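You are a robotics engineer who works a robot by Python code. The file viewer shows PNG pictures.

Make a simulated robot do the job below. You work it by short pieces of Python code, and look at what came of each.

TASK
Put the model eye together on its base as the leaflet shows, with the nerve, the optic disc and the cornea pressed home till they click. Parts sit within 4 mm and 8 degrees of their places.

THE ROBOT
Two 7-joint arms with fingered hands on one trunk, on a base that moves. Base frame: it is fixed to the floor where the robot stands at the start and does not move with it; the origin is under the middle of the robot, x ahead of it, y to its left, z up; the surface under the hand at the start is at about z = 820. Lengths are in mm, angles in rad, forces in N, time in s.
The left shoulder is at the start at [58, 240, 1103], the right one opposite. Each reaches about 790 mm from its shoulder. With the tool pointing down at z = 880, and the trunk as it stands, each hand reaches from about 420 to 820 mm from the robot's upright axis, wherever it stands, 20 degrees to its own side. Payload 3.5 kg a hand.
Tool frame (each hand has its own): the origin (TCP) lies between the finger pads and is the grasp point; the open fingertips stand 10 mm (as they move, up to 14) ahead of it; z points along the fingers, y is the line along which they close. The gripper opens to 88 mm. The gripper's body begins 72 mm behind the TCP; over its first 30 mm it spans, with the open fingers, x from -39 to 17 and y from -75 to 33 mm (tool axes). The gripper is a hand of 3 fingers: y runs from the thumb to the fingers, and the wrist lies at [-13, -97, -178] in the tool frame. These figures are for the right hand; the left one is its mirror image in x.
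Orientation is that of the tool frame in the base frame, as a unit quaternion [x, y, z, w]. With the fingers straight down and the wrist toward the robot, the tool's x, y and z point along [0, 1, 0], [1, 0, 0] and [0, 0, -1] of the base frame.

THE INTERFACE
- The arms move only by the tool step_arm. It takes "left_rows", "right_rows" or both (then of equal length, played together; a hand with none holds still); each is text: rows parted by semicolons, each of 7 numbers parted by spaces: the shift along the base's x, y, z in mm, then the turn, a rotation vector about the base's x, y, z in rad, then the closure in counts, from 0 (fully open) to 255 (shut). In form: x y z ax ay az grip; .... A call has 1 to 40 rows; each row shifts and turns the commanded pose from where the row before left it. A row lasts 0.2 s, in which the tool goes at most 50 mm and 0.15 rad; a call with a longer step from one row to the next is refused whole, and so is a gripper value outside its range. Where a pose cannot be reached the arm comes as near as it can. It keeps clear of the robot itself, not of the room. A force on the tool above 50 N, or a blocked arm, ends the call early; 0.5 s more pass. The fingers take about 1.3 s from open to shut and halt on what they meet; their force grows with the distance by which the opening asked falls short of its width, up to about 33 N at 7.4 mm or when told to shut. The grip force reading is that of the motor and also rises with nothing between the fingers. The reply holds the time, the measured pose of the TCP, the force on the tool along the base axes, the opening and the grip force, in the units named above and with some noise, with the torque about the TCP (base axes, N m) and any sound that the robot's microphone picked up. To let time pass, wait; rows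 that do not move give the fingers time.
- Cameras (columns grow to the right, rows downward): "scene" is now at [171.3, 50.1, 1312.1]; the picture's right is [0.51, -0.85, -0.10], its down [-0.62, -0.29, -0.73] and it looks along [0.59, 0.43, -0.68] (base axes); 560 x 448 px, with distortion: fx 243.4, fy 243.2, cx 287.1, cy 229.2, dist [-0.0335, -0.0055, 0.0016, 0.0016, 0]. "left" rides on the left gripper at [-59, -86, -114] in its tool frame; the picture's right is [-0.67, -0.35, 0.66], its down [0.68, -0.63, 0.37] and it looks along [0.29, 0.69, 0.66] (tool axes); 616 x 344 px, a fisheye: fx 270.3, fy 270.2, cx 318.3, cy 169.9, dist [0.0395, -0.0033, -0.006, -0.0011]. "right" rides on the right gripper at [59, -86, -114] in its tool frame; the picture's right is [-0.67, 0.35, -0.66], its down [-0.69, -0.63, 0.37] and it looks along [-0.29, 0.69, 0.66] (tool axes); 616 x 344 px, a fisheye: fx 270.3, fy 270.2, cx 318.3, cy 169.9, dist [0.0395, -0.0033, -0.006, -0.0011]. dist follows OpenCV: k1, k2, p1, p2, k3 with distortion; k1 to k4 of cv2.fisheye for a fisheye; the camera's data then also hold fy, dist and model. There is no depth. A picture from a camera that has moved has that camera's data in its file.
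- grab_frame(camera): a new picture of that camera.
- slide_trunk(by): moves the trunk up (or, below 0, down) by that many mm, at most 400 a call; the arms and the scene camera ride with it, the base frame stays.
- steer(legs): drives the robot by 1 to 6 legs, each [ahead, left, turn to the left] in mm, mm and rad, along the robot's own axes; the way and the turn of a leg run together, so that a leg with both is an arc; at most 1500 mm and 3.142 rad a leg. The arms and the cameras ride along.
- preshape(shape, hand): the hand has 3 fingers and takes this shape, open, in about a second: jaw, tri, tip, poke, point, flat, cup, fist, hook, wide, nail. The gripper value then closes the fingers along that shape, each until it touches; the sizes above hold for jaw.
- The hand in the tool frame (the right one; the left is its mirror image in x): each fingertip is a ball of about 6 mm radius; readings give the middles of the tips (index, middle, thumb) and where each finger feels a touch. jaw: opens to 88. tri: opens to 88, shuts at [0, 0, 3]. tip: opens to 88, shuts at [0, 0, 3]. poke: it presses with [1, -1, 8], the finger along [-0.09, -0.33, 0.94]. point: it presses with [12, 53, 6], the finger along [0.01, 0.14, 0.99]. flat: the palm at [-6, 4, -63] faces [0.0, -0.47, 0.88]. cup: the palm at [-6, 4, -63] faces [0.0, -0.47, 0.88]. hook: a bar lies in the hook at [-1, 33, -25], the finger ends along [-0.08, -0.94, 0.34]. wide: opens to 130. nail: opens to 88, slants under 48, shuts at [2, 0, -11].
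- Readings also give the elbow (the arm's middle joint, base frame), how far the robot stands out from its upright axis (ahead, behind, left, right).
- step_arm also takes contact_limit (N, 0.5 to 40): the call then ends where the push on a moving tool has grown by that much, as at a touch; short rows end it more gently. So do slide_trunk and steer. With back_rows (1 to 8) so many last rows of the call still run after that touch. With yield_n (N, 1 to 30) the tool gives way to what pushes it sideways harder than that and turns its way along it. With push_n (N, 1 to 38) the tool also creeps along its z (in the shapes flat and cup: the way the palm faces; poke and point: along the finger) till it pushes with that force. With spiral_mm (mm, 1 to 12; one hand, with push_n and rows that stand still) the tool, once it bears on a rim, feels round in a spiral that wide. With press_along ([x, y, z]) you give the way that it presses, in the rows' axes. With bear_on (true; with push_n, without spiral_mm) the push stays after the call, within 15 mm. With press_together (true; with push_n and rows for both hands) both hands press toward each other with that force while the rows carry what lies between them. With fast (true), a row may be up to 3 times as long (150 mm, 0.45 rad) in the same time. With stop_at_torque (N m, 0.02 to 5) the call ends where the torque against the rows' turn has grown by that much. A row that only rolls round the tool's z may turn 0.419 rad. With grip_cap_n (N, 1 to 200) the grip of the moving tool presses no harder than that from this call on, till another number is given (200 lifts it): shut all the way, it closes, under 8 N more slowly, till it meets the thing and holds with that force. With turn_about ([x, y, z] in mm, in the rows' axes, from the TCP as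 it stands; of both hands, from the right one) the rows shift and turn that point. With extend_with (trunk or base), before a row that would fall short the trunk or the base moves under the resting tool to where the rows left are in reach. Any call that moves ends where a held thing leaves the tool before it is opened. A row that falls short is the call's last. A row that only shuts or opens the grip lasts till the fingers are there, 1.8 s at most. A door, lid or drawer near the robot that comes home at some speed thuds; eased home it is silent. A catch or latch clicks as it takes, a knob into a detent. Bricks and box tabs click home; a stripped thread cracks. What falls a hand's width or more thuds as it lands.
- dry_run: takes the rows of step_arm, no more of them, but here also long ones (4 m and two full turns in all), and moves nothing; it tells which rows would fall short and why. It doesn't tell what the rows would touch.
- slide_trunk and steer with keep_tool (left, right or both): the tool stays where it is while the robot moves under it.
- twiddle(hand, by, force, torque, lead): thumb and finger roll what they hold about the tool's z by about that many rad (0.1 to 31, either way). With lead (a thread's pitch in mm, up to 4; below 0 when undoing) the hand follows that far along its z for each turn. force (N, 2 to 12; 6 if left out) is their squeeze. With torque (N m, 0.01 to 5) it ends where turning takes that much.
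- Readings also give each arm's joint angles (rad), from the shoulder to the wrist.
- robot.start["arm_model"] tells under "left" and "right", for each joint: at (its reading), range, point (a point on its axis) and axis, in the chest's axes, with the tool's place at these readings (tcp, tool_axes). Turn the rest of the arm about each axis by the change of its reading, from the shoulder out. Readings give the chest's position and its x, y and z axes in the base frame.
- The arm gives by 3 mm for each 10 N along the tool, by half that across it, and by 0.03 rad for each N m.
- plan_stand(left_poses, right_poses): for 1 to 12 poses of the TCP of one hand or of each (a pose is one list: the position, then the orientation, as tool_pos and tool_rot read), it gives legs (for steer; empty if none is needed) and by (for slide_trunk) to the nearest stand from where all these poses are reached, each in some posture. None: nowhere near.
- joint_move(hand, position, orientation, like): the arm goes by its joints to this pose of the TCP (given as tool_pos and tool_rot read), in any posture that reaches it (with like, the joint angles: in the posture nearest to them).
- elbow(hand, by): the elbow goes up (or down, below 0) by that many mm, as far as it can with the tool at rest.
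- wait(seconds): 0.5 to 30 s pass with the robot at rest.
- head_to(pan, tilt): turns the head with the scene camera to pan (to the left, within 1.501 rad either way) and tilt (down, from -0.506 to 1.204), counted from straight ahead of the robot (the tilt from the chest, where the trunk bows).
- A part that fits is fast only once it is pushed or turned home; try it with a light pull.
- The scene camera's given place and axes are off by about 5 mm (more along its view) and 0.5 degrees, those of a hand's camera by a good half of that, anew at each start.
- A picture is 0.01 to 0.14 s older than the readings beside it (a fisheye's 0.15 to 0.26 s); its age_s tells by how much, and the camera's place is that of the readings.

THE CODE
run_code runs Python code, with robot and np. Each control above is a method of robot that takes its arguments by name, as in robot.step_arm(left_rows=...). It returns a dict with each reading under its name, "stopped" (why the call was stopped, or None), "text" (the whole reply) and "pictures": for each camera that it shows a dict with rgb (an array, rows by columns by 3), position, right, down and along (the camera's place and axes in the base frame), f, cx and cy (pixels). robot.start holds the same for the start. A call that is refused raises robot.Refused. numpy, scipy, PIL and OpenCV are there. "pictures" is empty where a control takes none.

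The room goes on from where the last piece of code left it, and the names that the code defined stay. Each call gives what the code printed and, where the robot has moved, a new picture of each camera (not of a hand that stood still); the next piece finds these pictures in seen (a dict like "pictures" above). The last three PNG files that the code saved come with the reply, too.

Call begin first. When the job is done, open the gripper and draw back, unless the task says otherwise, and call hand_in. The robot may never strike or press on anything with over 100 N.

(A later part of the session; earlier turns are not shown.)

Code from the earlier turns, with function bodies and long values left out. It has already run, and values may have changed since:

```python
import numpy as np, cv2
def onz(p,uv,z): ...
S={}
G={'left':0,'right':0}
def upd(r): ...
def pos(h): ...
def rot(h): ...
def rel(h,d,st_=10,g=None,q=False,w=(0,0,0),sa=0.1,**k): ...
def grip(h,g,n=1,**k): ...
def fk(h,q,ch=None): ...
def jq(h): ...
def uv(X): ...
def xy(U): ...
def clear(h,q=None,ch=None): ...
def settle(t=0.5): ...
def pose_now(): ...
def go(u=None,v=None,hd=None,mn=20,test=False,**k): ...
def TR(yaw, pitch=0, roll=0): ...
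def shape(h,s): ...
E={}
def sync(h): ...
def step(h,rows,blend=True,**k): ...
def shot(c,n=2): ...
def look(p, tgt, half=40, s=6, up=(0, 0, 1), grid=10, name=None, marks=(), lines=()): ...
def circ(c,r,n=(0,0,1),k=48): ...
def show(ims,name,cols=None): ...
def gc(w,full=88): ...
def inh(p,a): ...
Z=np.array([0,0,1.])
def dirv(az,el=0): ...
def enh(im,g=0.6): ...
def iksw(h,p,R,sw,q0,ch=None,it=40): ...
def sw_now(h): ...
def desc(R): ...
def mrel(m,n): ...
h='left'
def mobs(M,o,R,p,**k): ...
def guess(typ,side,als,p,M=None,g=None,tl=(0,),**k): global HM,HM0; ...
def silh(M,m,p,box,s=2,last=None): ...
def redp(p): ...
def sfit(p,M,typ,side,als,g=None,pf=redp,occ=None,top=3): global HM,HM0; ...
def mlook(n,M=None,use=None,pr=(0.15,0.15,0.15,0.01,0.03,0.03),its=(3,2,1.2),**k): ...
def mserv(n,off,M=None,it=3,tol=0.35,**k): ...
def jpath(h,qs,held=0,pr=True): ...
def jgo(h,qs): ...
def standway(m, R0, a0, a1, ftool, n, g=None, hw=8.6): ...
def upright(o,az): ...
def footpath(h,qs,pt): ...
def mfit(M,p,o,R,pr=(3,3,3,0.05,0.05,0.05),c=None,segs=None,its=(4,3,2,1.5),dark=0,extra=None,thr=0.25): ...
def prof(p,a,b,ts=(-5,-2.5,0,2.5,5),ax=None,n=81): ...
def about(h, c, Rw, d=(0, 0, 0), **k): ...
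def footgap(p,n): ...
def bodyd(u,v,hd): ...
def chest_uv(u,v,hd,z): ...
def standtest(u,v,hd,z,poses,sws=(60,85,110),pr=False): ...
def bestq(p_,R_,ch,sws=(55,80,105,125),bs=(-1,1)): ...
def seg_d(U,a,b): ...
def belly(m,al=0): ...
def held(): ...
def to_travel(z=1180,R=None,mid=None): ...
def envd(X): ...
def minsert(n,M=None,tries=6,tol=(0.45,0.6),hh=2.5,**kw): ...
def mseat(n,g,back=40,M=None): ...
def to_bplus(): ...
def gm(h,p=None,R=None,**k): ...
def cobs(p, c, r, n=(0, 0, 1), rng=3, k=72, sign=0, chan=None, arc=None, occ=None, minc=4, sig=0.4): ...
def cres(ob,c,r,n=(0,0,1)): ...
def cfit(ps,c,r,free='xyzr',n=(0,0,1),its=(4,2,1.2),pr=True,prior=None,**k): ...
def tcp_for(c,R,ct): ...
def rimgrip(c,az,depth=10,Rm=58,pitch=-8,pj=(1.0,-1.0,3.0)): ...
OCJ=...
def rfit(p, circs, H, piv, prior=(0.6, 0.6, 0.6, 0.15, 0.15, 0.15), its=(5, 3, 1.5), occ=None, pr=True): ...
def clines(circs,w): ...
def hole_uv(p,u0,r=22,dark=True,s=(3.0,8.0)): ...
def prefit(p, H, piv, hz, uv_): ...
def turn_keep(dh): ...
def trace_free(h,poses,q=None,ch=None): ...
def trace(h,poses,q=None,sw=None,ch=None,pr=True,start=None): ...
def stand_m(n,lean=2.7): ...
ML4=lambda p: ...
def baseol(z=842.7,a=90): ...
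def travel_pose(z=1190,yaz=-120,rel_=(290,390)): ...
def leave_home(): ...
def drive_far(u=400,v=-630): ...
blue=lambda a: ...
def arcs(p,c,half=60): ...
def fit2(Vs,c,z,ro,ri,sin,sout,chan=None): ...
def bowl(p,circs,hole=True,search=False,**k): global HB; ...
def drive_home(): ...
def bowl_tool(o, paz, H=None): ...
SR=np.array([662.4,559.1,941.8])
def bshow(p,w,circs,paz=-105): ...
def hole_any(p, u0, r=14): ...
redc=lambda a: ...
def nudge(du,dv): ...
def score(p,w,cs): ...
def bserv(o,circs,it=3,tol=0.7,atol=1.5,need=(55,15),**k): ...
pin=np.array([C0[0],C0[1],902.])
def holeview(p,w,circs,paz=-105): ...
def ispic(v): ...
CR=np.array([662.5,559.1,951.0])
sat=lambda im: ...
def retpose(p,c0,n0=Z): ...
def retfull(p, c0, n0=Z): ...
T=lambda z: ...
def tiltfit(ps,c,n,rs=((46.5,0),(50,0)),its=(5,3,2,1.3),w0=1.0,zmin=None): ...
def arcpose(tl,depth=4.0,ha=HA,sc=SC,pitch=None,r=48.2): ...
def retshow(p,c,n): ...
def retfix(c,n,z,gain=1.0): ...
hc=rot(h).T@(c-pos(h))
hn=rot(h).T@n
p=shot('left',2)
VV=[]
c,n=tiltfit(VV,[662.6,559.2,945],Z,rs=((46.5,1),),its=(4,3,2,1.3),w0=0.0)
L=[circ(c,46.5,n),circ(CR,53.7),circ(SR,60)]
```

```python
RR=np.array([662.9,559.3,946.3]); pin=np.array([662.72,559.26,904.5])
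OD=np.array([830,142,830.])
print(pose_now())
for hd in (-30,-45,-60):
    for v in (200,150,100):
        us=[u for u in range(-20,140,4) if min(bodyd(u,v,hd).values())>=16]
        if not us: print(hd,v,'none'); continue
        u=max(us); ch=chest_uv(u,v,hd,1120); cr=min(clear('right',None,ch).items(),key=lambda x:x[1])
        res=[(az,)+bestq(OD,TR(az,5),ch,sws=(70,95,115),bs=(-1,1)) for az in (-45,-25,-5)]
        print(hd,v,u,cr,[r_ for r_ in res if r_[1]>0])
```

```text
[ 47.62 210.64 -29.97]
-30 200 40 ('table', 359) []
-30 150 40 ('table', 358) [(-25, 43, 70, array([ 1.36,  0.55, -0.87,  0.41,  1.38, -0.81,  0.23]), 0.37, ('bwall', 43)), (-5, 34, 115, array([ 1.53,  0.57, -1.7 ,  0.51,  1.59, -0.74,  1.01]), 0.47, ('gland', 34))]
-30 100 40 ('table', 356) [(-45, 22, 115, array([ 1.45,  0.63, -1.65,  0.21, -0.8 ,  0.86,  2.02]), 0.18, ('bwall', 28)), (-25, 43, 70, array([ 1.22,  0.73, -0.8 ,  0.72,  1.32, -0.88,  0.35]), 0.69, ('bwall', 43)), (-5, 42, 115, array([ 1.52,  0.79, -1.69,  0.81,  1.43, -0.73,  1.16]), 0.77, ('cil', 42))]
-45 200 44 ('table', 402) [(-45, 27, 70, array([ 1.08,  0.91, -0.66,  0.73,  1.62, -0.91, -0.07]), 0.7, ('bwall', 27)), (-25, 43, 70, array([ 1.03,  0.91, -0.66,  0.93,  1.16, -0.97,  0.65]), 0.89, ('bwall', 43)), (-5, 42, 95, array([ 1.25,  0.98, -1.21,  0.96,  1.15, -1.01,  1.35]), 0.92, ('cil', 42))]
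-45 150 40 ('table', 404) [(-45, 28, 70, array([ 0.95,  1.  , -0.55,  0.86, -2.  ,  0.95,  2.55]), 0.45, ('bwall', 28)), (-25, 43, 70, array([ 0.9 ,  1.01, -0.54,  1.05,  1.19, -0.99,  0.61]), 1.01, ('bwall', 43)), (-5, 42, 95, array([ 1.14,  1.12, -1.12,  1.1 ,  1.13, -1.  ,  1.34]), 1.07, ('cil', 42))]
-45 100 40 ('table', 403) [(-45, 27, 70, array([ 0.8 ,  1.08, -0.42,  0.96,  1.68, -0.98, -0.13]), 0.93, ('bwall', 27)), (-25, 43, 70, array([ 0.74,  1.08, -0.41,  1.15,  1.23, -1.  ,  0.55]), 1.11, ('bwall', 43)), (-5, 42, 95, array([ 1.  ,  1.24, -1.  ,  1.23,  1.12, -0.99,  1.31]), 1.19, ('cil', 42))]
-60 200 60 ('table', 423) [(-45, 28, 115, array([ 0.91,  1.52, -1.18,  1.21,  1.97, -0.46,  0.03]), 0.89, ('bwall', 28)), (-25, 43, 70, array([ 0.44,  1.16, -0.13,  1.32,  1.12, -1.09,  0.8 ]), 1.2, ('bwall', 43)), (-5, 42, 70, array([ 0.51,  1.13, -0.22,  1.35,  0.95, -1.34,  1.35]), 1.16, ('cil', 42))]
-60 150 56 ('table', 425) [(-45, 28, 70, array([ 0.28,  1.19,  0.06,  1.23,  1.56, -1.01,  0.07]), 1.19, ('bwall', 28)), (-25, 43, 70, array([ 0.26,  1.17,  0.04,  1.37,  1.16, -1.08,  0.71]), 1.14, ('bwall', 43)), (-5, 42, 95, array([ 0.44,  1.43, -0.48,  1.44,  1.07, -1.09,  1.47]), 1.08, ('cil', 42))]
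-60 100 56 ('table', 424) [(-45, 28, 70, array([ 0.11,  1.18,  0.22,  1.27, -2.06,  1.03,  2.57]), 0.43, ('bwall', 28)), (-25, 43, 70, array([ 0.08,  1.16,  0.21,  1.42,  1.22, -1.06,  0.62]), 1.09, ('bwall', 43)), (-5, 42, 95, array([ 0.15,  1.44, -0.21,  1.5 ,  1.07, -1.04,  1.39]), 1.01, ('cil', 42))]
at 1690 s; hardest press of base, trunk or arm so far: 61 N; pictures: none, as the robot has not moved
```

```python
gm(h,[580,440,1040],TR(-70,0),ch=3)
go(u=30,v=190,mn=12); go(hd=-45,mn=12); go(u=40,v=185,mn=12); sync(h); upd(robot.head_to(pan=1.0,tilt=0.7))
print(pose_now(),pos(h),jq(h),sw_now(h),clear(h))
for az in (-25,-10):
  for t in ([740,170,1020],[830,142,830],[662.7,559.3,910],[662.7,559.3,990]):
    print(az,t,bestq(np.array(t,float),TR(az,0),None,sws=(70,85,100,115),bs=(-1,)))
```

```text
err 1.5 mm 0.2 deg q [ 1.18  1.95 -1.    1.78 -1.13  1.21  2.02] sw 104 ('ledge', 104) left p=[ 579.9  441.1 1039. ] F=[0.8 0.2 0.3] T=[ 0.01 -0.03  0.02] open=45.2 ff=0.0
way [ 30.   190.   -29.97] {'col': 12}
at [ 30.37 191.2  -30.25]
way [ 30.37 191.2  -45.  ] {'col': 27}
at [ 27.93 192.4  -45.26]
way [ 40.   185.   -45.26] {'col': 20}
at [ 40.52 186.26 -45.21]
[ 40.54 186.35 -45.21] [ 616.8  260.7 1039.9] [ 1.18  1.94 -1.    1.78 -1.13  1.21  2.01] 103.94528921597451 {'ledge': 188, 'lwall': 386, 'bwall': 175, 'door': 607, 'leaf': 189, 'easel': 278, 'table': 238, 'sclera2': 229, 'vit': 233, 'cil': 268, 'gland': 197, 'eye': 238, 'm270': 237, 'm0': 299, 'm90': 275, 'm180': 236}
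-25 [740, 170, 1020] (80, 70, array([ 1.05,  1.27, -0.45,  1.53,  1.58, -1.66,  1.08]), 0.99, ('bwall', 120))
-25 [830, 142, 830] (35, 70, array([ 1.1 ,  0.9 , -0.68,  0.8 ,  1.29, -1.04,  0.55]), 0.76, ('bwall', 35))
-25 [662.7, 559.3, 910] (25, 70, array([-0.46,  1.16,  0.85,  1.52,  1.84, -1.35,  0.08]), 0.69, ('m90', 25))
-25 [662.7, 559.3, 990] (42, 85, array([-0.83,  1.37,  1.07,  1.5 ,  2.08, -1.26,  0.08]), 0.33, ('ledge', 49))
-10 [740, 170, 1020] (80, 70, array([ 1.09,  1.24, -0.5 ,  1.55,  1.52, -1.84,  1.44]), 0.96, ('m180', 127))
-10 [830, 142, 830] (42, 70, array([ 1.11,  0.88, -0.7 ,  0.84,  1.1 , -1.15,  0.97]), 0.8, ('bwall', 42))
-10 [662.7, 559.3, 910] (25, 70, array([-0.48,  1.13,  0.86,  1.64,  1.61, -1.34,  0.45]), 0.67, ('eye', 25))
-10 [662.7, 559.3, 990] (39, 85, array([-0.85,  1.35,  1.09,  1.62,  1.85, -1.24,  0.48]), 0.31, ('ledge', 45))
at 1698 s; hardest press of base, trunk or arm so far: 61 N; pictures: scene, right, left
```

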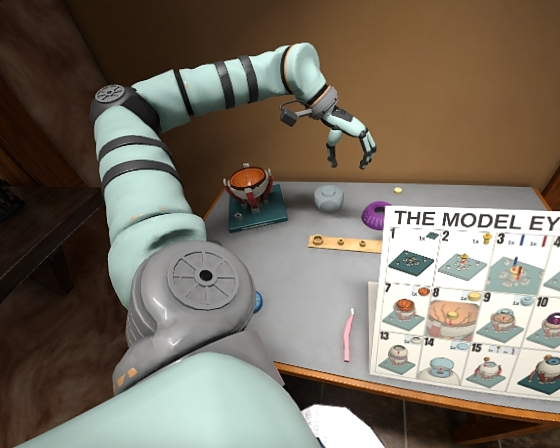

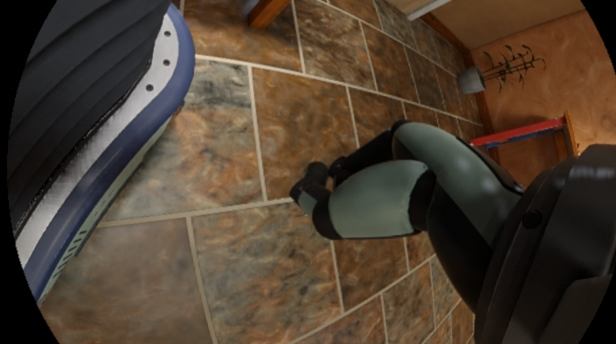

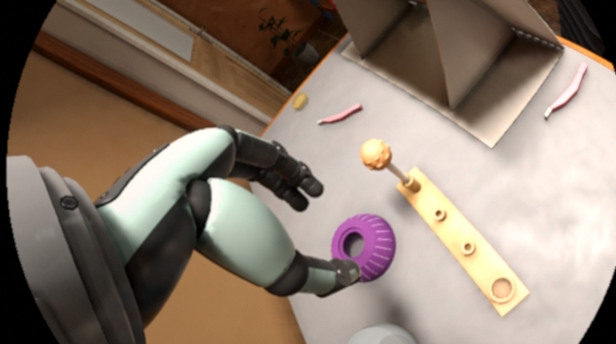

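```python
qt,e=iksw(h,np.array([700,230,1030.]),TR(-22,0),90,[1.05,1.4,-0.7,1.55,1.58,-1.4,1.08]); print(qt,e,desc(fk(h,qt)[1]))
q0=jq(h); print(q0)
for mids in ([[1.3,1.85,-1.05,1.7,-0.6,0.45,1.6],[1.3,1.75,-1.0,1.7,0.6,-0.45,1.3]],[[1.4,1.85,-1.1,1.75,-0.5,0.4,1.6],[1.4,1.75,-1.0,1.75,0.7,-0.45,1.2]]):
    print(jpath(h,mids+[qt]))
```

```text
[ 0.98  1.65 -0.6   1.78  1.72 -1.42  1.15] 0.0018408089099029021 y az -22 z az -7 el -90
[ 1.18  1.94 -1.    1.78 -1.13  1.21  2.01]
  to [ 719.85  174.33 1150.19] y az -96 z az -37 el -42 dev 15 zmin 1043 {'ledge': 533, 'lwall': 772, 'bwall': 149, 'door': 488, 'leaf': 204, 'easel': 259, 'table': 223, 'sclera2': 387, 'vit': 179, 'cil': 196, 'gland': 123, 'eye': 258, 'm270': 258, 'm0': 345, 'm90': 353, 'm180': 268} ('bwall', 148) m 0.72
  to [ 797.83  190.15 1186.59] y az -43 z az -26 el -39 dev 37 zmin 1150 {'ledge': 660, 'lwall': 871, 'bwall': 70, 'door': 466, 'leaf': 287, 'easel': 334, 'table': 330, 'sclera2': 558, 'vit': 289, 'cil': 292, 'gland': 225, 'eye': 384, 'm270': 372, 'm0': 449, 'm90': 479, 'm180': 408} ('bwall', 112) m 0.81
  to [ 699.97  230.21 1030.21] y az -22 z az -7 el -90 dev 27 zmin 1030 {'ledge': 597, 'lwall': 817, 'bwall': 68, 'door': 483, 'leaf': 276, 'easel': 300, 'table': 210, 'sclera2': 457, 'vit': 157, 'cil': 172, 'gland': 135, 'eye': 282, 'm270': 271, 'm0': 357, 'm90': 387, 'm180': 308} ('bwall', 112) m 0.73
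('bwall', 112)
  to [ 699.63  150.91 1178.09] y az -98 z az -43 el -39 dev 17 zmin 1043 {'ledge': 533, 'lwall': 772, 'bwall': 172, 'door': 473, 'leaf': 203, 'easel': 256, 'table': 223, 'sclera2': 387, 'vit': 179, 'cil': 196, 'gland': 123, 'eye': 258, 'm270': 258, 'm0': 345, 'm90': 353, 'm180': 268} ('bwall', 166) m 0.72
  to [ 769.03  160.32 1226.92] y az -49 z az -31 el -36 dev 32 zmin 1178 {'ledge': 677, 'lwall': 895, 'bwall': 102, 'door': 452, 'leaf': 272, 'easel': 322, 'table': 358, 'sclera2': 575, 'vit': 324, 'cil': 320, 'gland': 241, 'eye': 416, 'm270': 406, 'm0': 483, 'm90': 509, 'm180': 436} ('bwall', 139) m 0.76
  to [ 699.97  230.21 1030.21] y az -22 z az -7 el -90 dev 30 zmin 1030 {'ledge': 597, 'lwall': 817, 'bwall': 93, 'door': 460, 'leaf': 276, 'easel': 300, 'table': 210, 'sclera2': 457, 'vit': 157, 'cil': 172, 'gland': 135, 'eye': 282, 'm270': 271, 'm0': 357, 'm90': 387, 'm180': 308} ('bwall', 132) m 0.73
('bwall', 132)
at 1698 s; hardest press of base, trunk or arm so far: 61 N; pictures: none, as the robot has not moved
```

```python
jgo(h,mids+[qt]); print(jq(h),sw_now(h))
shape(h,'tip'); sync(h); print(S['left_fingertips'])
R=TR(-20,0); print(trace(h,[([800,155,900],R),([830,142,870],R),([830,142,830],R)]))
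gm(h,[790,160,905],R,g=gc(40),ch=3); settle(); DV=[shot('left',3)]
gm(h,[822,125,875],R); settle(); DV.append(shot('left',3))
show([look(V,OD,25,10,up=dirv(-20),lines=[circ(OD,9)]) for V in DV],'a.png')
```

```text
left p=[ 700.4  151.1 1177.2] F=[0.6 0.  0.6] T=[ 0.01 -0.02  0.  ] open=44.9 ff=0.1
[1.372, 1.854, -1.056, 1.754, -0.552, 0.41, 1.649] [427.7, 533.9, 1217.2]
left p=[ 768.7  160.6 1227.8] F=[-0.5  0.7 -0.2] T=[ 0.02 -0.03  0.01] open=44.9 ff=0.0
[1.381, 1.752, -0.972, 1.758, 0.721, -0.463, 1.189] [444.0, 515.1, 1211.0]
left p=[ 700.1  231.3 1032.5] F=[ 0.8 -0.2  0.3] T=[-0.01 -0.02  0.01] open=44.9 ff=0.0
[0.995, 1.669, -0.618, 1.798, 1.728, -1.419, 1.169] [452.3, 515.4, 1171.6]
[ 0.99  1.67 -0.62  1.8   1.73 -1.42  1.17] 90.82824404473796
tip 81.9 [[0.5, 49.2, 1.7], [7.6, -2.7, -35.4], [0.5, -48.4, 2.2]]
[[0.5, 49.2, 1.7], [7.6, -2.7, -35.4], [0.5, -48.4, 2.2]]
    [ 1.23  1.2  -1.04  1.2   1.44 -1.11  0.97] (0.82, 4) ('bwall', 66) e 0.000
    [ 1.27  1.05 -1.1   0.91  1.47 -1.    0.8 ] (0.82, 4) ('bwall', 38) e 0.001
    [ 1.22  0.99 -1.09  0.83  1.43 -0.91  0.75] (0.8, 4) ('bwall', 37) e 0.001
(array([ 1.22,  0.99, -1.09,  0.83,  1.43, -0.91,  0.75]), (0.8, 4), ('bwall', 37), np.float64(0.0011437513154253407))
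err 2.6 mm 0.4 deg q [ 1.06  1.18 -0.74  1.29  1.37 -1.29  1.  ] sw 79 ('gland', 71) left p=[787.5 160.5 905.1] F=[0.6 0.2 0.2] T=[-0.03  0.01 -0.01] open=40.5 ff=0.1
err 2.3 mm 0.5 deg q [ 1.17  0.97 -0.77  0.96  1.29 -1.2   0.84] sw 74 ('bwall', 50) left p=[821.1 122.9 874.7] F=[-0.4 -1.1  0.4] T=[ 0.03  0.   -0.01] open=40.5 ff=0.0
at 1710 s; hardest press of base, trunk or arm so far: 61 N; pictures: scene, left, a.png
```

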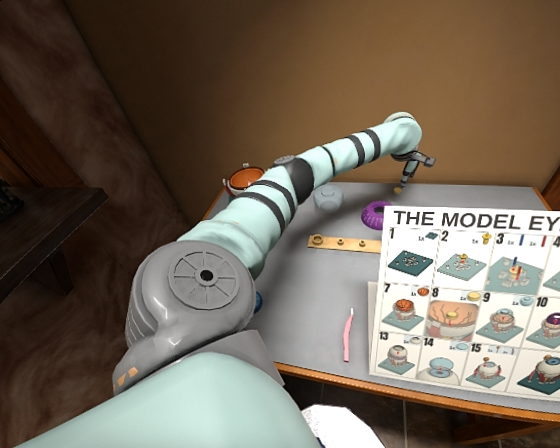

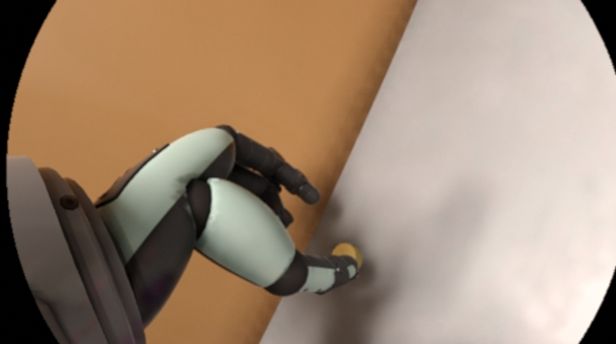

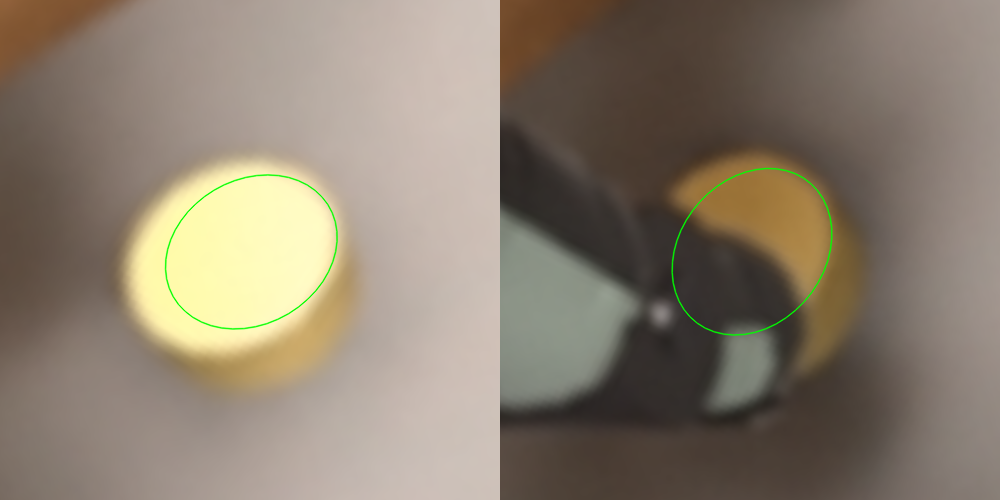

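```python
gm(h,[826,165,865],R); settle(); DV.append(shot('left',3))
yel=lambda im: im[...,1].astype(float)-im[...,2]+0.5*im[...,0]
c,r,_=cfit([DV[0],DV[2]],[828.5,143.5,831],11,free='xyzr',sign=-1,k=48,its=(3,2,1.3),chan=lambda im:im[...,0].astype(float))
L=[circ(c,r),circ([*c[:2],822.7],r)]
show([look(V,OD,22,10,up=dirv(-20),lines=L) for V in DV],'a.png')
```

```text
err 0.6 mm 0.4 deg q [ 1.09  1.04 -0.73  1.    1.33 -1.15  0.77] sw 76 ('bwall', 41) left p=[826.5 164.7 864.8] F=[-1.1  0.7 -0.5] T=[-0.01 -0.03 -0.01] open=40.5 ff=0.0
cfit c [829.73 143.49 831.07] r 11.08 tilt [0. 0.] n 96 med 0.20
at 1711 s; hardest press of base, trunk or arm so far: 61 N; pictures: scene, left, a.png
```

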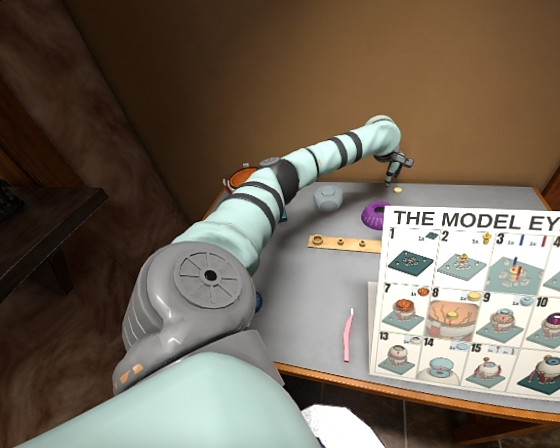

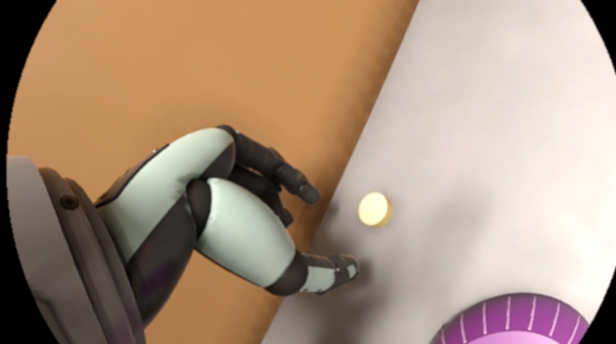

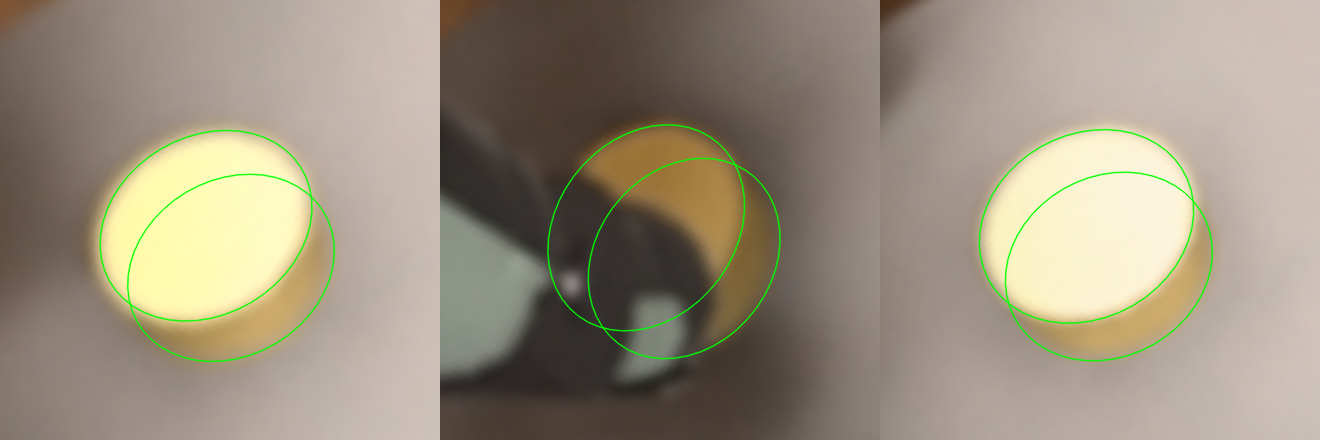

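```python
OD=np.array([829.7,143.5,831.0])
V=DV[2]; e=[onz(V,uv_,822.7) for uv_ in ((345,160),(395,45),(275,315))]; print([uv(x) for x in e], uv(OD), envd(np.array([OD]))['bwall'])
rel(h,(-25,0,15)); shape(h,'jaw'); sync(h); grip(h,gc(34),2); print(S['left_fingertips'])
R=TR(-25,0); t=np.array([*OD[:2],829.5])-R@np.array([1.3,0.0,3.0])
K=t+(R@np.array([[20,47,-41],[-20,47,-41],[24,40,-70]]).T).T; print(envd(K)['bwall'], trace(h,[(t+25*Z,R),(t,R)]))
```

```text
[array([890.44, -16.71, 822.7 ]), array([ 889.36, -135.28,  822.7 ]), array([889.67, 125.21, 822.7 ])] [841.93  12.01 831.  ] [44.45]
left p=[801.2 164.4 881.3] F=[ 0.5 -0.6 -0.2] T=[0.01 0.   0.  ] open=40.5 ff=0.1
jaw 80.3 [[-5.2, 49.5, 1.6], [8.4, 43.3, 4.4], [0.2, -49.1, 1.5]]
left p=[801.3 164.2 881. ] F=[ 0.  -0.2 -0.3] T=[0.03 0.02 0.  ] open=33.8 ff=0.1
[[-3.9, 22.7, 3.2], [9.5, 22.5, 3.3], [-1.1, -22.3, 2.0]]
    [ 1.16  0.99 -0.83  0.87  1.4  -1.05  0.61] (0.83, 4) ('bwall', 35) e 0.000
    [ 1.14  0.95 -0.83  0.82  1.38 -0.99  0.58] (0.78, 4) ('bwall', 35) e 0.000
[-5.32 15.99 -1.52] (array([ 1.14,  0.95, -0.83,  0.82,  1.38, -0.99,  0.58]), (0.78, 4), ('bwall', 35), np.float64(0.00010885032599684095))
at 1715 s; hardest press of base, trunk or arm so far: 61 N; pictures: scene, left
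```

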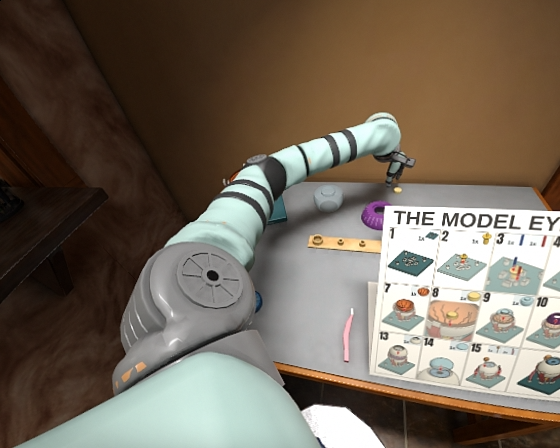

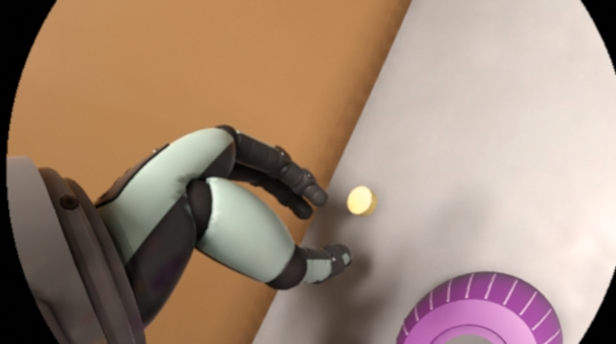

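```python
grip(h,gc(29),2)
R=TR(-35,2); t=np.array([*OD[:2],829.8])-R@np.array([1.3,0.0,3.0])
print(trace(h,[(t+18*Z,R),(t,R)]))
gm(h,t+18*Z+xy([-18,0,0]),R); settle(); rel(h,t+18*Z-pos(h),st_=3,contact_limit=3.5); settle(); print(S['left_mean force'],pos(h)-t,S['left_fingertips'])
p=shot('left',3); c,_,_=cfit([p],OD,11.05,free='xy',sign=-1,k=48,its=(3,2,1.3),chan=lambda im:im[...,0].astype(float),occ=OCJ)
show([look(p,OD,30,8,up=dirv(-20),lines=[circ(c,11.05)]),look(shot('scene',3),OD+30*Z,70,3.5)],'a.png')
```

```text
left p=[801.3 164.2 881. ] F=[-0.3  0.   0.1] T=[-0.02  0.    0.03] open=28.5 ff=0.1
    [ 1.13  1.   -0.81  0.84  1.53 -0.95  0.31] (0.81, 4) ('bwall', 33) e 0.002
    [ 1.12  0.97 -0.82  0.8   1.52 -0.91  0.27] (0.77, 4) ('bwall', 32) e 0.002
(array([ 1.12,  0.97, -0.82,  0.8 ,  1.52, -0.91,  0.27]), (0.77, 4), ('bwall', 32), np.float64(0.0017067701146722834))
err 3.0 mm 0.1 deg q [ 1.03  1.03 -0.7   1.03  1.41 -1.02  0.46] sw 75 ('gland', 51) left p=[811.1 141.8 848.7] F=[-0.6  0.1 -0.2] T=[-0.02  0.01  0.  ] open=28.8 ff=0.0
left p=[829.2 140.8 850.5] F=[-0.2 -0.4  0. ] T=[0.01 0.   0.  ] open=28.8 ff=0.2
[0.11, -0.04, 0.37] [ 0.23 -1.7  17.8 ] [[-5.3, 19.2, 2.6], [9.4, 20.8, 3.7], [-0.5, -20.4, 1.7]]
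cfit c [829.52 143.41 831.  ] r 11.05 tilt [0. 0.] n 18 med 0.08
at 1721 s; hardest press of base, trunk or arm so far: 61 N; pictures: scene, left, a.png
```

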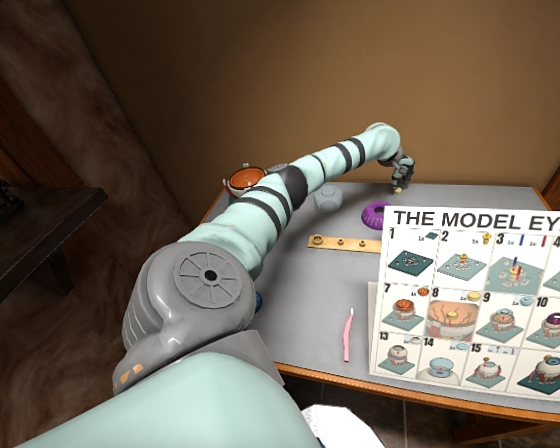

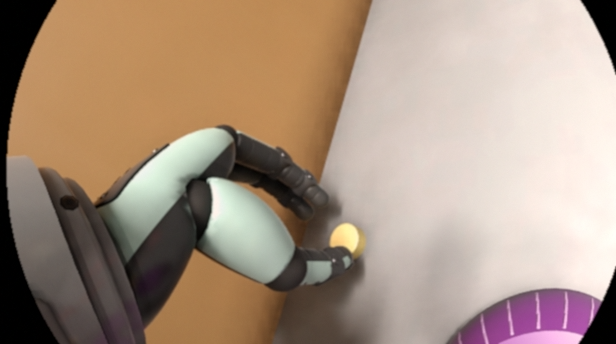

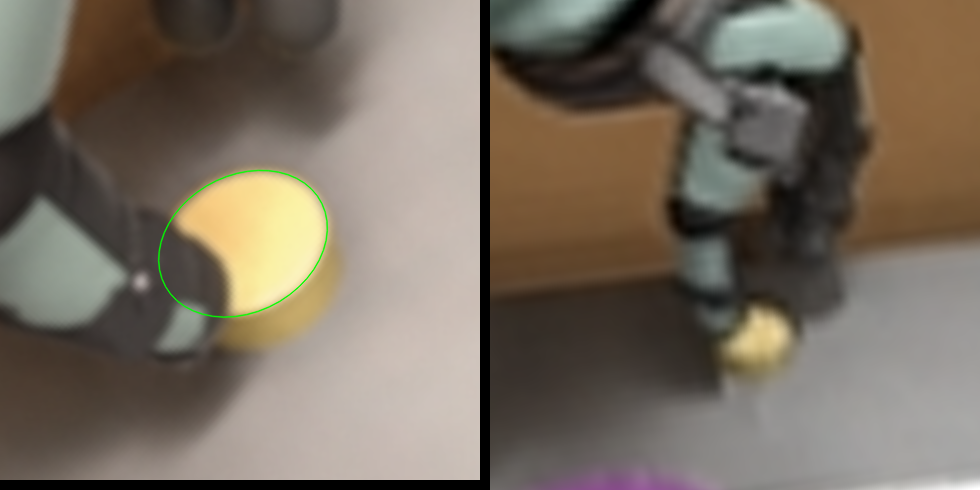

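```python
d=t-pos(h); rel(h,[d[0],d[1]*0.8,-12],st_=4,contact_limit=4)
r=rel(h,(0,0,-9),st_=1.5,contact_limit=3.5); settle(); print(S['left_mean force'],S['left_touch'])
zt=pos(h)[2]
rel(h,(0,0,0.6),q=True); settle(); print(S['left_mean force'],pos(h))
grip(h,255,3,grip_cap_n=14); print(S['left_touch'],S['left_fingertips'])
p=shot('left',3); c,_,_=cfit([p],OD,11.05,free='xy',sign=-1,k=48,its=(3,2,1.3),chan=lambda im:im[...,0].astype(float))
show([look(p,OD,30,8,up=dirv(-20),lines=[circ(c,11.05)]),look(shot('scene',3),OD+30*Z,70,3.5)],'a.png')
```

```text
left p=[828.3 143.5 839.3] F=[0.2 0.1 0.6] T=[ 0.   -0.02  0.  ] open=28.8 ff=0.1
left p=[829.  142.6 830.7] F=[-0.5 -0.1 -0.1] T=[-0.03 -0.03 -0.02] open=28.8 ff=0.0
[-0.07, 0.06, 0.35] [None, [11.4, 49.1, 3.8], [0.6, -43.9, 0.3]]
[0.54, 0.24, 0.55] [829.  142.6 830.7]
left p=[829.3 142.2 830.8] F=[-0.1  0.2  1.5] T=[-0.03 -0.02  0.  ] open=16.1 ff=10.4
[[-3.7, 8.9, 3.0], [7.7, 9.9, 2.7], [0.6, -11.1, 2.2]] [[-4.7, 11.8, 2.5], [10.0, 13.4, 2.8], [0.0, -14.8, 2.4]]
cfit c [829.66 144.34 831.  ] r 11.05 tilt [0. 0.] n 32 med 0.19
at 1728 s; hardest press of base, trunk or arm so far: 61 N; pictures: scene, left, a.png
```

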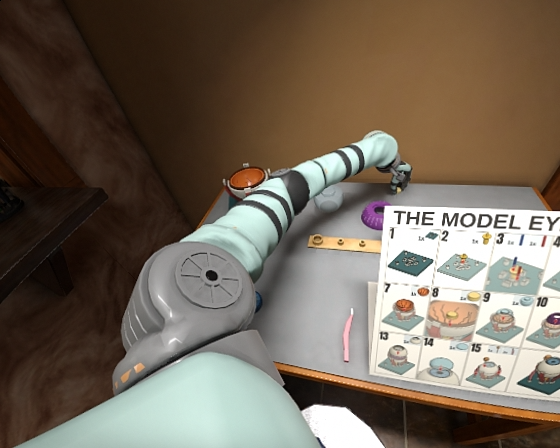

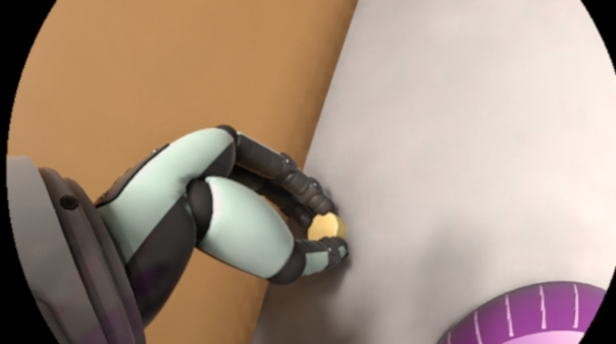

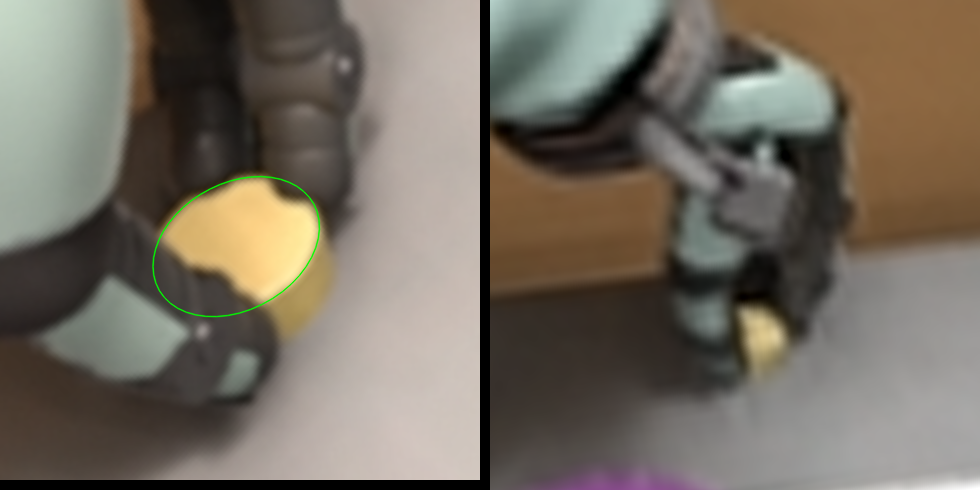

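```python
pD0=p; HD0=(rot(h).T@(c-pos(h)),rot(h).T@Z); print(HD0)
rel(h,xy([-3,0,12]),st_=4); rel(h,xy([-25,0,40]),st_=12); settle(); print(S['left_touch'],S['left_opening'])
p=shot('left',3); c=inh(p,HD0[0]); n=rot(h)@HD0[1]
show([look(pD0,inh(pD0,HD0[0]),22,12,up=dirv(-20),lines=[circ(inh(pD0,HD0[0]),11.05),circ(inh(pD0,HD0[0])-8.3*Z,11.05)]),look(p,c,22,12,up=dirv(-20),lines=[circ(c,11.05,n),circ(c-8.3*n,11.05,n)])],'a.png')
```

```text
(array([ 1.96, -0.92, -0.13]), array([ 0.  ,  0.03, -1.  ]))
left p=[824.4 142.6 843.3] F=[ 0.5 -0.5 -0.1] T=[ 0.01 -0.02  0.01] open=14.2 ff=9.8
left p=[800.7 138.4 882.7] F=[-0.5  0.2  0.2] T=[0.01 0.   0.  ] open=13.2 ff=10.0
[[-2.5, 10.8, 8.6], [6.5, 10.2, 8.7], [0.7, -9.1, 3.5]] 13.2
at 1732 s; hardest press of base, trunk or arm so far: 61 N; pictures: scene, left, a.png
```

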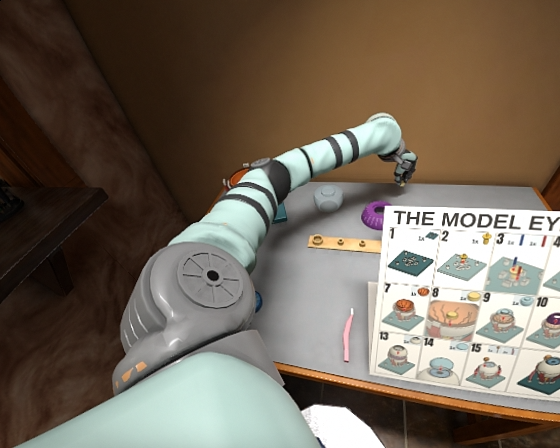

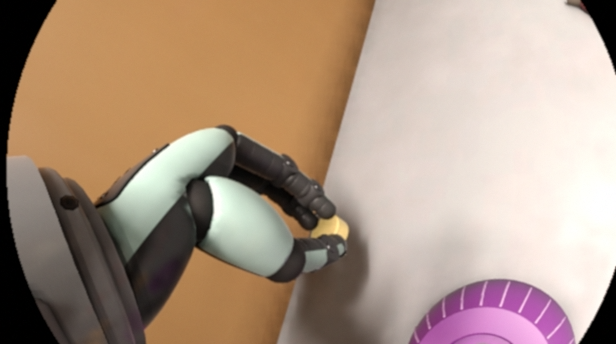

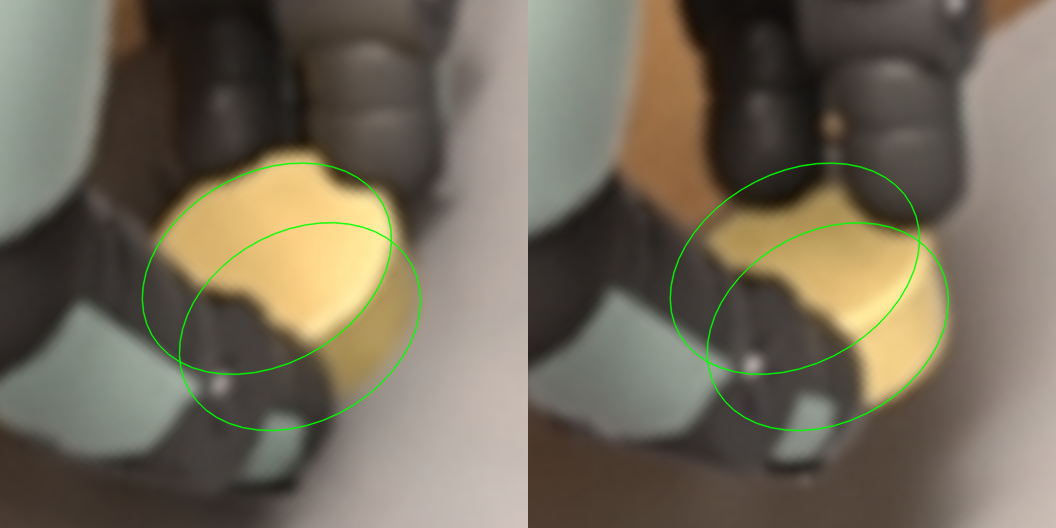

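```python
rel(h,(0,0,-42),st_=21,q=True); r=rel(h,(0,0,-7),st_=2.4,contact_limit=3.5); print(S['left_touch'],S['left_opening'])
grip(h,gc(30),2); rel(h,(0,0,20),st_=10); settle()
p=shot('left',3); c,_,_=cfit([p],[801,139,831],11.05,free='xy',sign=-1,k=48,its=(5,3,2,1.3),chan=lambda im:im[...,0].astype(float))
show([look(p,c,30,8,up=dirv(-20),lines=[circ(c,11.05),circ(c-8.3*Z,11.05)])],'a.png')
```

```text
left p=[801.4 137.3 836.7] F=[-1.   0.   0.1] T=[0.01 0.   0.02] open=13.5 ff=12.3 STOP:stopped in row 3 (left hand): the force on the tool changed by as much as was asked; the commanded pose now lies on the row's line, as far along as the tool got
[[-1.7, 9.9, 8.1], [7.2, 11.6, 8.8], [0.2, -9.1, 2.8]] 13.5
left p=[800.7 138.7 835.2] F=[ 0.3 -0.3  0.6] T=[0.01 0.03 0.02] open=29.8 ff=0.0
left p=[801.2 139.9 857.1] F=[0.2 0.3 0.3] T=[-0.03  0.    0.01] open=30.2 ff=0.1
cfit c [805.55 138.25 831.  ] r 11.05 tilt [0. 0.] n 41 med 0.09
at 1737 s; hardest press of base, trunk or arm so far: 61 N; pictures: scene, left, a.png
```

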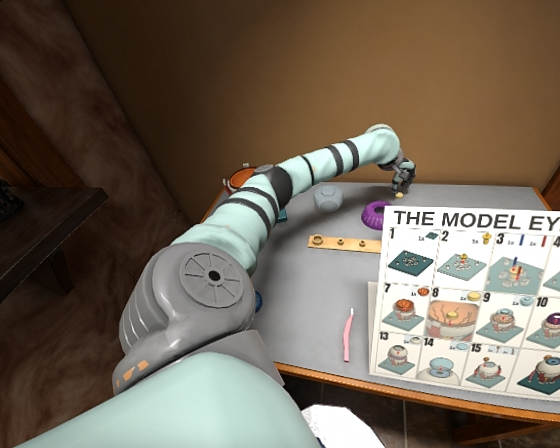

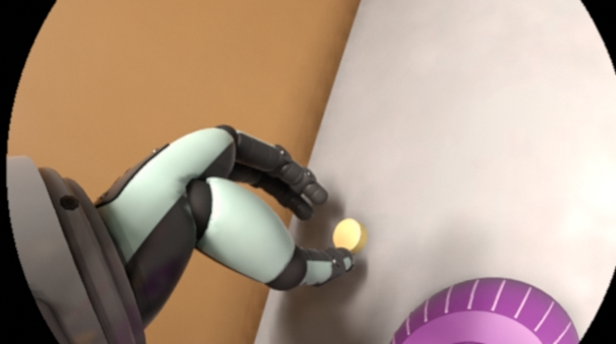

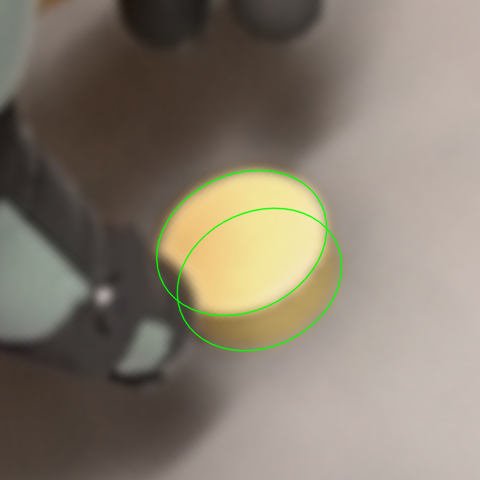

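```python
OD=c.copy(); R=TR(-25,0); t=np.array([*OD[:2],829.0])-R@np.array([1.8,0.0,3.0])
gm(h,t+15*Z,R); settle(); d=t-pos(h); rel(h,[d[0],d[1],-12],st_=4,contact_limit=4)
r=rel(h,(0,0,-9),st_=1.5,contact_limit=3.5); settle(); print(S['left_mean force'],S['left_touch'],pos(h))
grip(h,255,4,grip_cap_n=5); print(S['left_touch'],S['left_fingertips'])
p=shot('left',3); c,_,_=cfit([p],OD,11.05,free='xy',sign=-1,k=48,its=(3,2,1.3),chan=lambda im:im[...,0].astype(float))
pD0=p; HD0=(rot(h).T@(c-pos(h)),rot(h).T@Z); print(HD0)
rel(h,(0,0,8),st_=4); settle(5); print(S['left_touch'],S['left_opening'])
p=shot('left',3); c=inh(p,HD0[0]); n=rot(h)@HD0[1]
def dshow(p,H,extra=[]):
    c=inh(p,H[0]); n=(inh(p,H[0]+H[1])-c); return look(p,c,22,12,up=rot(h)[:,1],lines=[circ(c,11.05,n),circ(c-8.3*n,11.05,n)]+extra)
show([dshow(pD0,HD0),dshow(p,HD0)],'a.png')
```

```text
err 1.9 mm 0.5 deg q [ 1.04  1.02 -0.72  1.09  1.28 -1.12  0.77] sw 75 ('gland', 55) left p=[803.1 137.5 847.4] F=[-0.4  0.3 -0.2] T=[-0.02  0.04  0.  ] open=30.2 ff=0.0
left p=[805.9 137.  834.6] F=[ 0.6  0.3 -0.1] T=[0.02 0.03 0.  ] open=30.2 ff=0.0
left p=[805.3 136.4 831. ] F=[0.3 0.2 0. ] T=[-0.02 -0.02  0.03] open=30.8 ff=0.0 STOP:stopped in row 6 (left hand): the force on the tool changed by as much as was asked; the commanded pose now lies on the row's line, as far along as the tool got
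[0.04, -0.38, 0.76] [None, [5.8, 20.6, 9.7], None] [805.3 136.4 831. ]
left p=[805.2 136.4 830.9] F=[ 0.2 -0.3  0.1] T=[ 0.03  0.   -0.02] open=17.8 ff=3.3
[[-4.0, 9.8, 3.9], [6.8, 9.9, 4.0], [0.2, -10.5, 2.6]] [[-5.1, 14.1, 3.4], [9.5, 12.7, 3.3], [0.0, -14.9, 2.2]]
cfit c [806.95 137.46 831.  ] r 11.05 tilt [0. 0.] n 40 med 0.10
(array([1.66, 1.05, 0.1 ]), array([-0.  ,  0.01, -1.  ]))
left p=[806.1 136.9 836.6] F=[ 0.  -0.6 -0.3] T=[-0.01 -0.02 -0.02] open=15.5 ff=4.6
[[-3.9, 10.5, 3.8], [7.1, 10.4, 3.0], [0.1, -10.1, 2.4]] 16.6
at 1750 s; hardest press of base, trunk or arm so far: 61 N; pictures: scene, left, a.png
```

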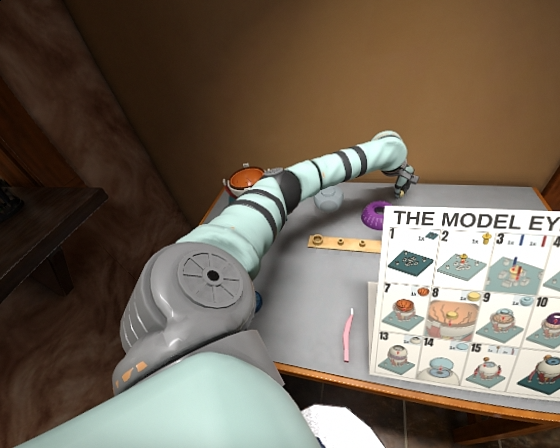

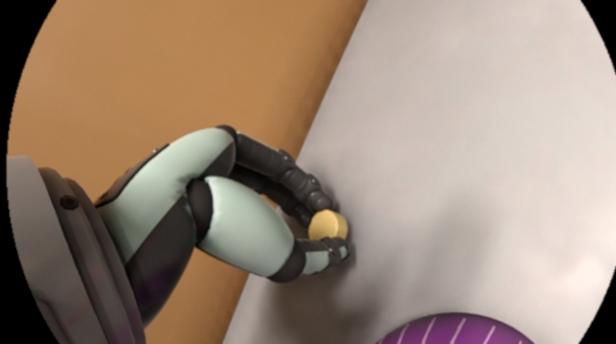

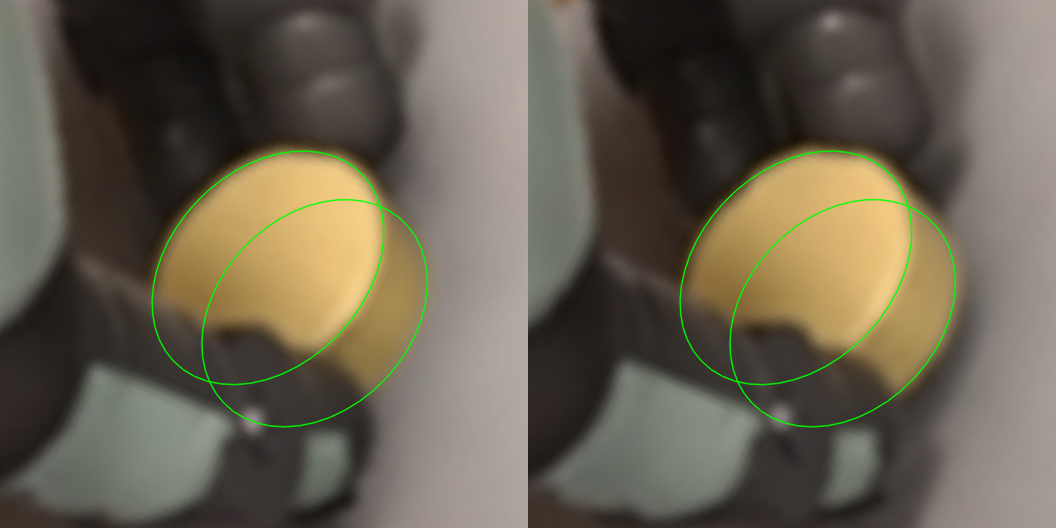

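```python
r=step(h,[[0,0,15,0,0,0,G[h]],[0,0,-15,0,0,0,G[h]],[-12,0,0,0,0,0,G[h]],[12,0,0,0,0,0,G[h]],[0,12,0,0,0,0,G[h]],[0,-12,0,0,0,0,G[h]]]*2)
settle(12); print(S['left_touch'],S['left_opening'],S['left_fingertips']); p=shot('left',3)
show([dshow(pD0,HD0),dshow(p,HD0)],'a.png')
R=E[h][1]
print(trace(h,[([780,160,900],R),([700,260,1010],R),([640,330,1020],R)]))
ch=chest_uv(43,205,-30,1117)
for az in (-25,-10,5):
  for t in ([662.7,559.3,908],[662.7,559.3,990]):
    print(az,t,bestq(np.array(t,float),TR(az,0),ch,sws=(85,100,115,125),bs=(-1,)))
```

```text
[[-3.7, 10.5, 2.8], [7.2, 10.2, 2.2], [1.2, -9.5, 3.3]] 14.9 [[-5.6, 14.0, 3.0], [9.9, 13.4, 2.8], [0.0, -15.4, 2.7]]
    [ 0.97  1.14 -0.6   1.31  1.35 -1.29  0.88] (1.2, 4) ('gland', 58) e 0.001
    [ 0.53  1.46 -0.02  1.78  1.67 -1.6   1.03] (0.74, 4) ('gland', 58) e 0.001
    [-0.12  1.46  0.63  1.99  1.78 -1.62  1.  ] (0.52, 4) ('gland', 58) e 0.001
(array([-0.12,  1.46,  0.63,  1.99,  1.78, -1.62,  1.  ]), (0.52, 4), ('gland', 58), np.float64(0.0011639424897692651))
-25 [662.7, 559.3, 908] (23, 115, array([ 0.46,  1.81, -0.64,  1.52,  2.19, -0.69, -0.08]), 0.67, ('m90', 23))
-25 [662.7, 559.3, 990] (63, 115, array([-0.08,  1.95,  0.  ,  1.47,  2.37, -0.86, -0.06]), 0.49, ('ledge', 99))
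-10 [662.7, 559.3, 908] (24, 115, array([ 0.4 ,  1.83, -0.58,  1.62,  1.79, -0.68,  0.52]), 0.73, ('eye', 24))
-10 [662.7, 559.3, 990] (77, 115, array([ 0.53,  1.97, -0.59,  1.61,  2.03, -0.82,  0.45]), 0.59, ('ledge', 105))
5 [662.7, 559.3, 908] (24, 100, array([ 0.14,  1.66, -0.12,  1.67,  1.48, -1.04,  1.05]), 0.84, ('ledge', 24))
5 [662.7, 559.3, 990] (76, 115, array([ 0.21,  1.97, -0.25,  1.66,  1.79, -0.93,  0.96]), 0.59, ('eye', 105))
at 1765 s; hardest press of base, trunk or arm so far: 61 N; pictures: scene, a.png
```

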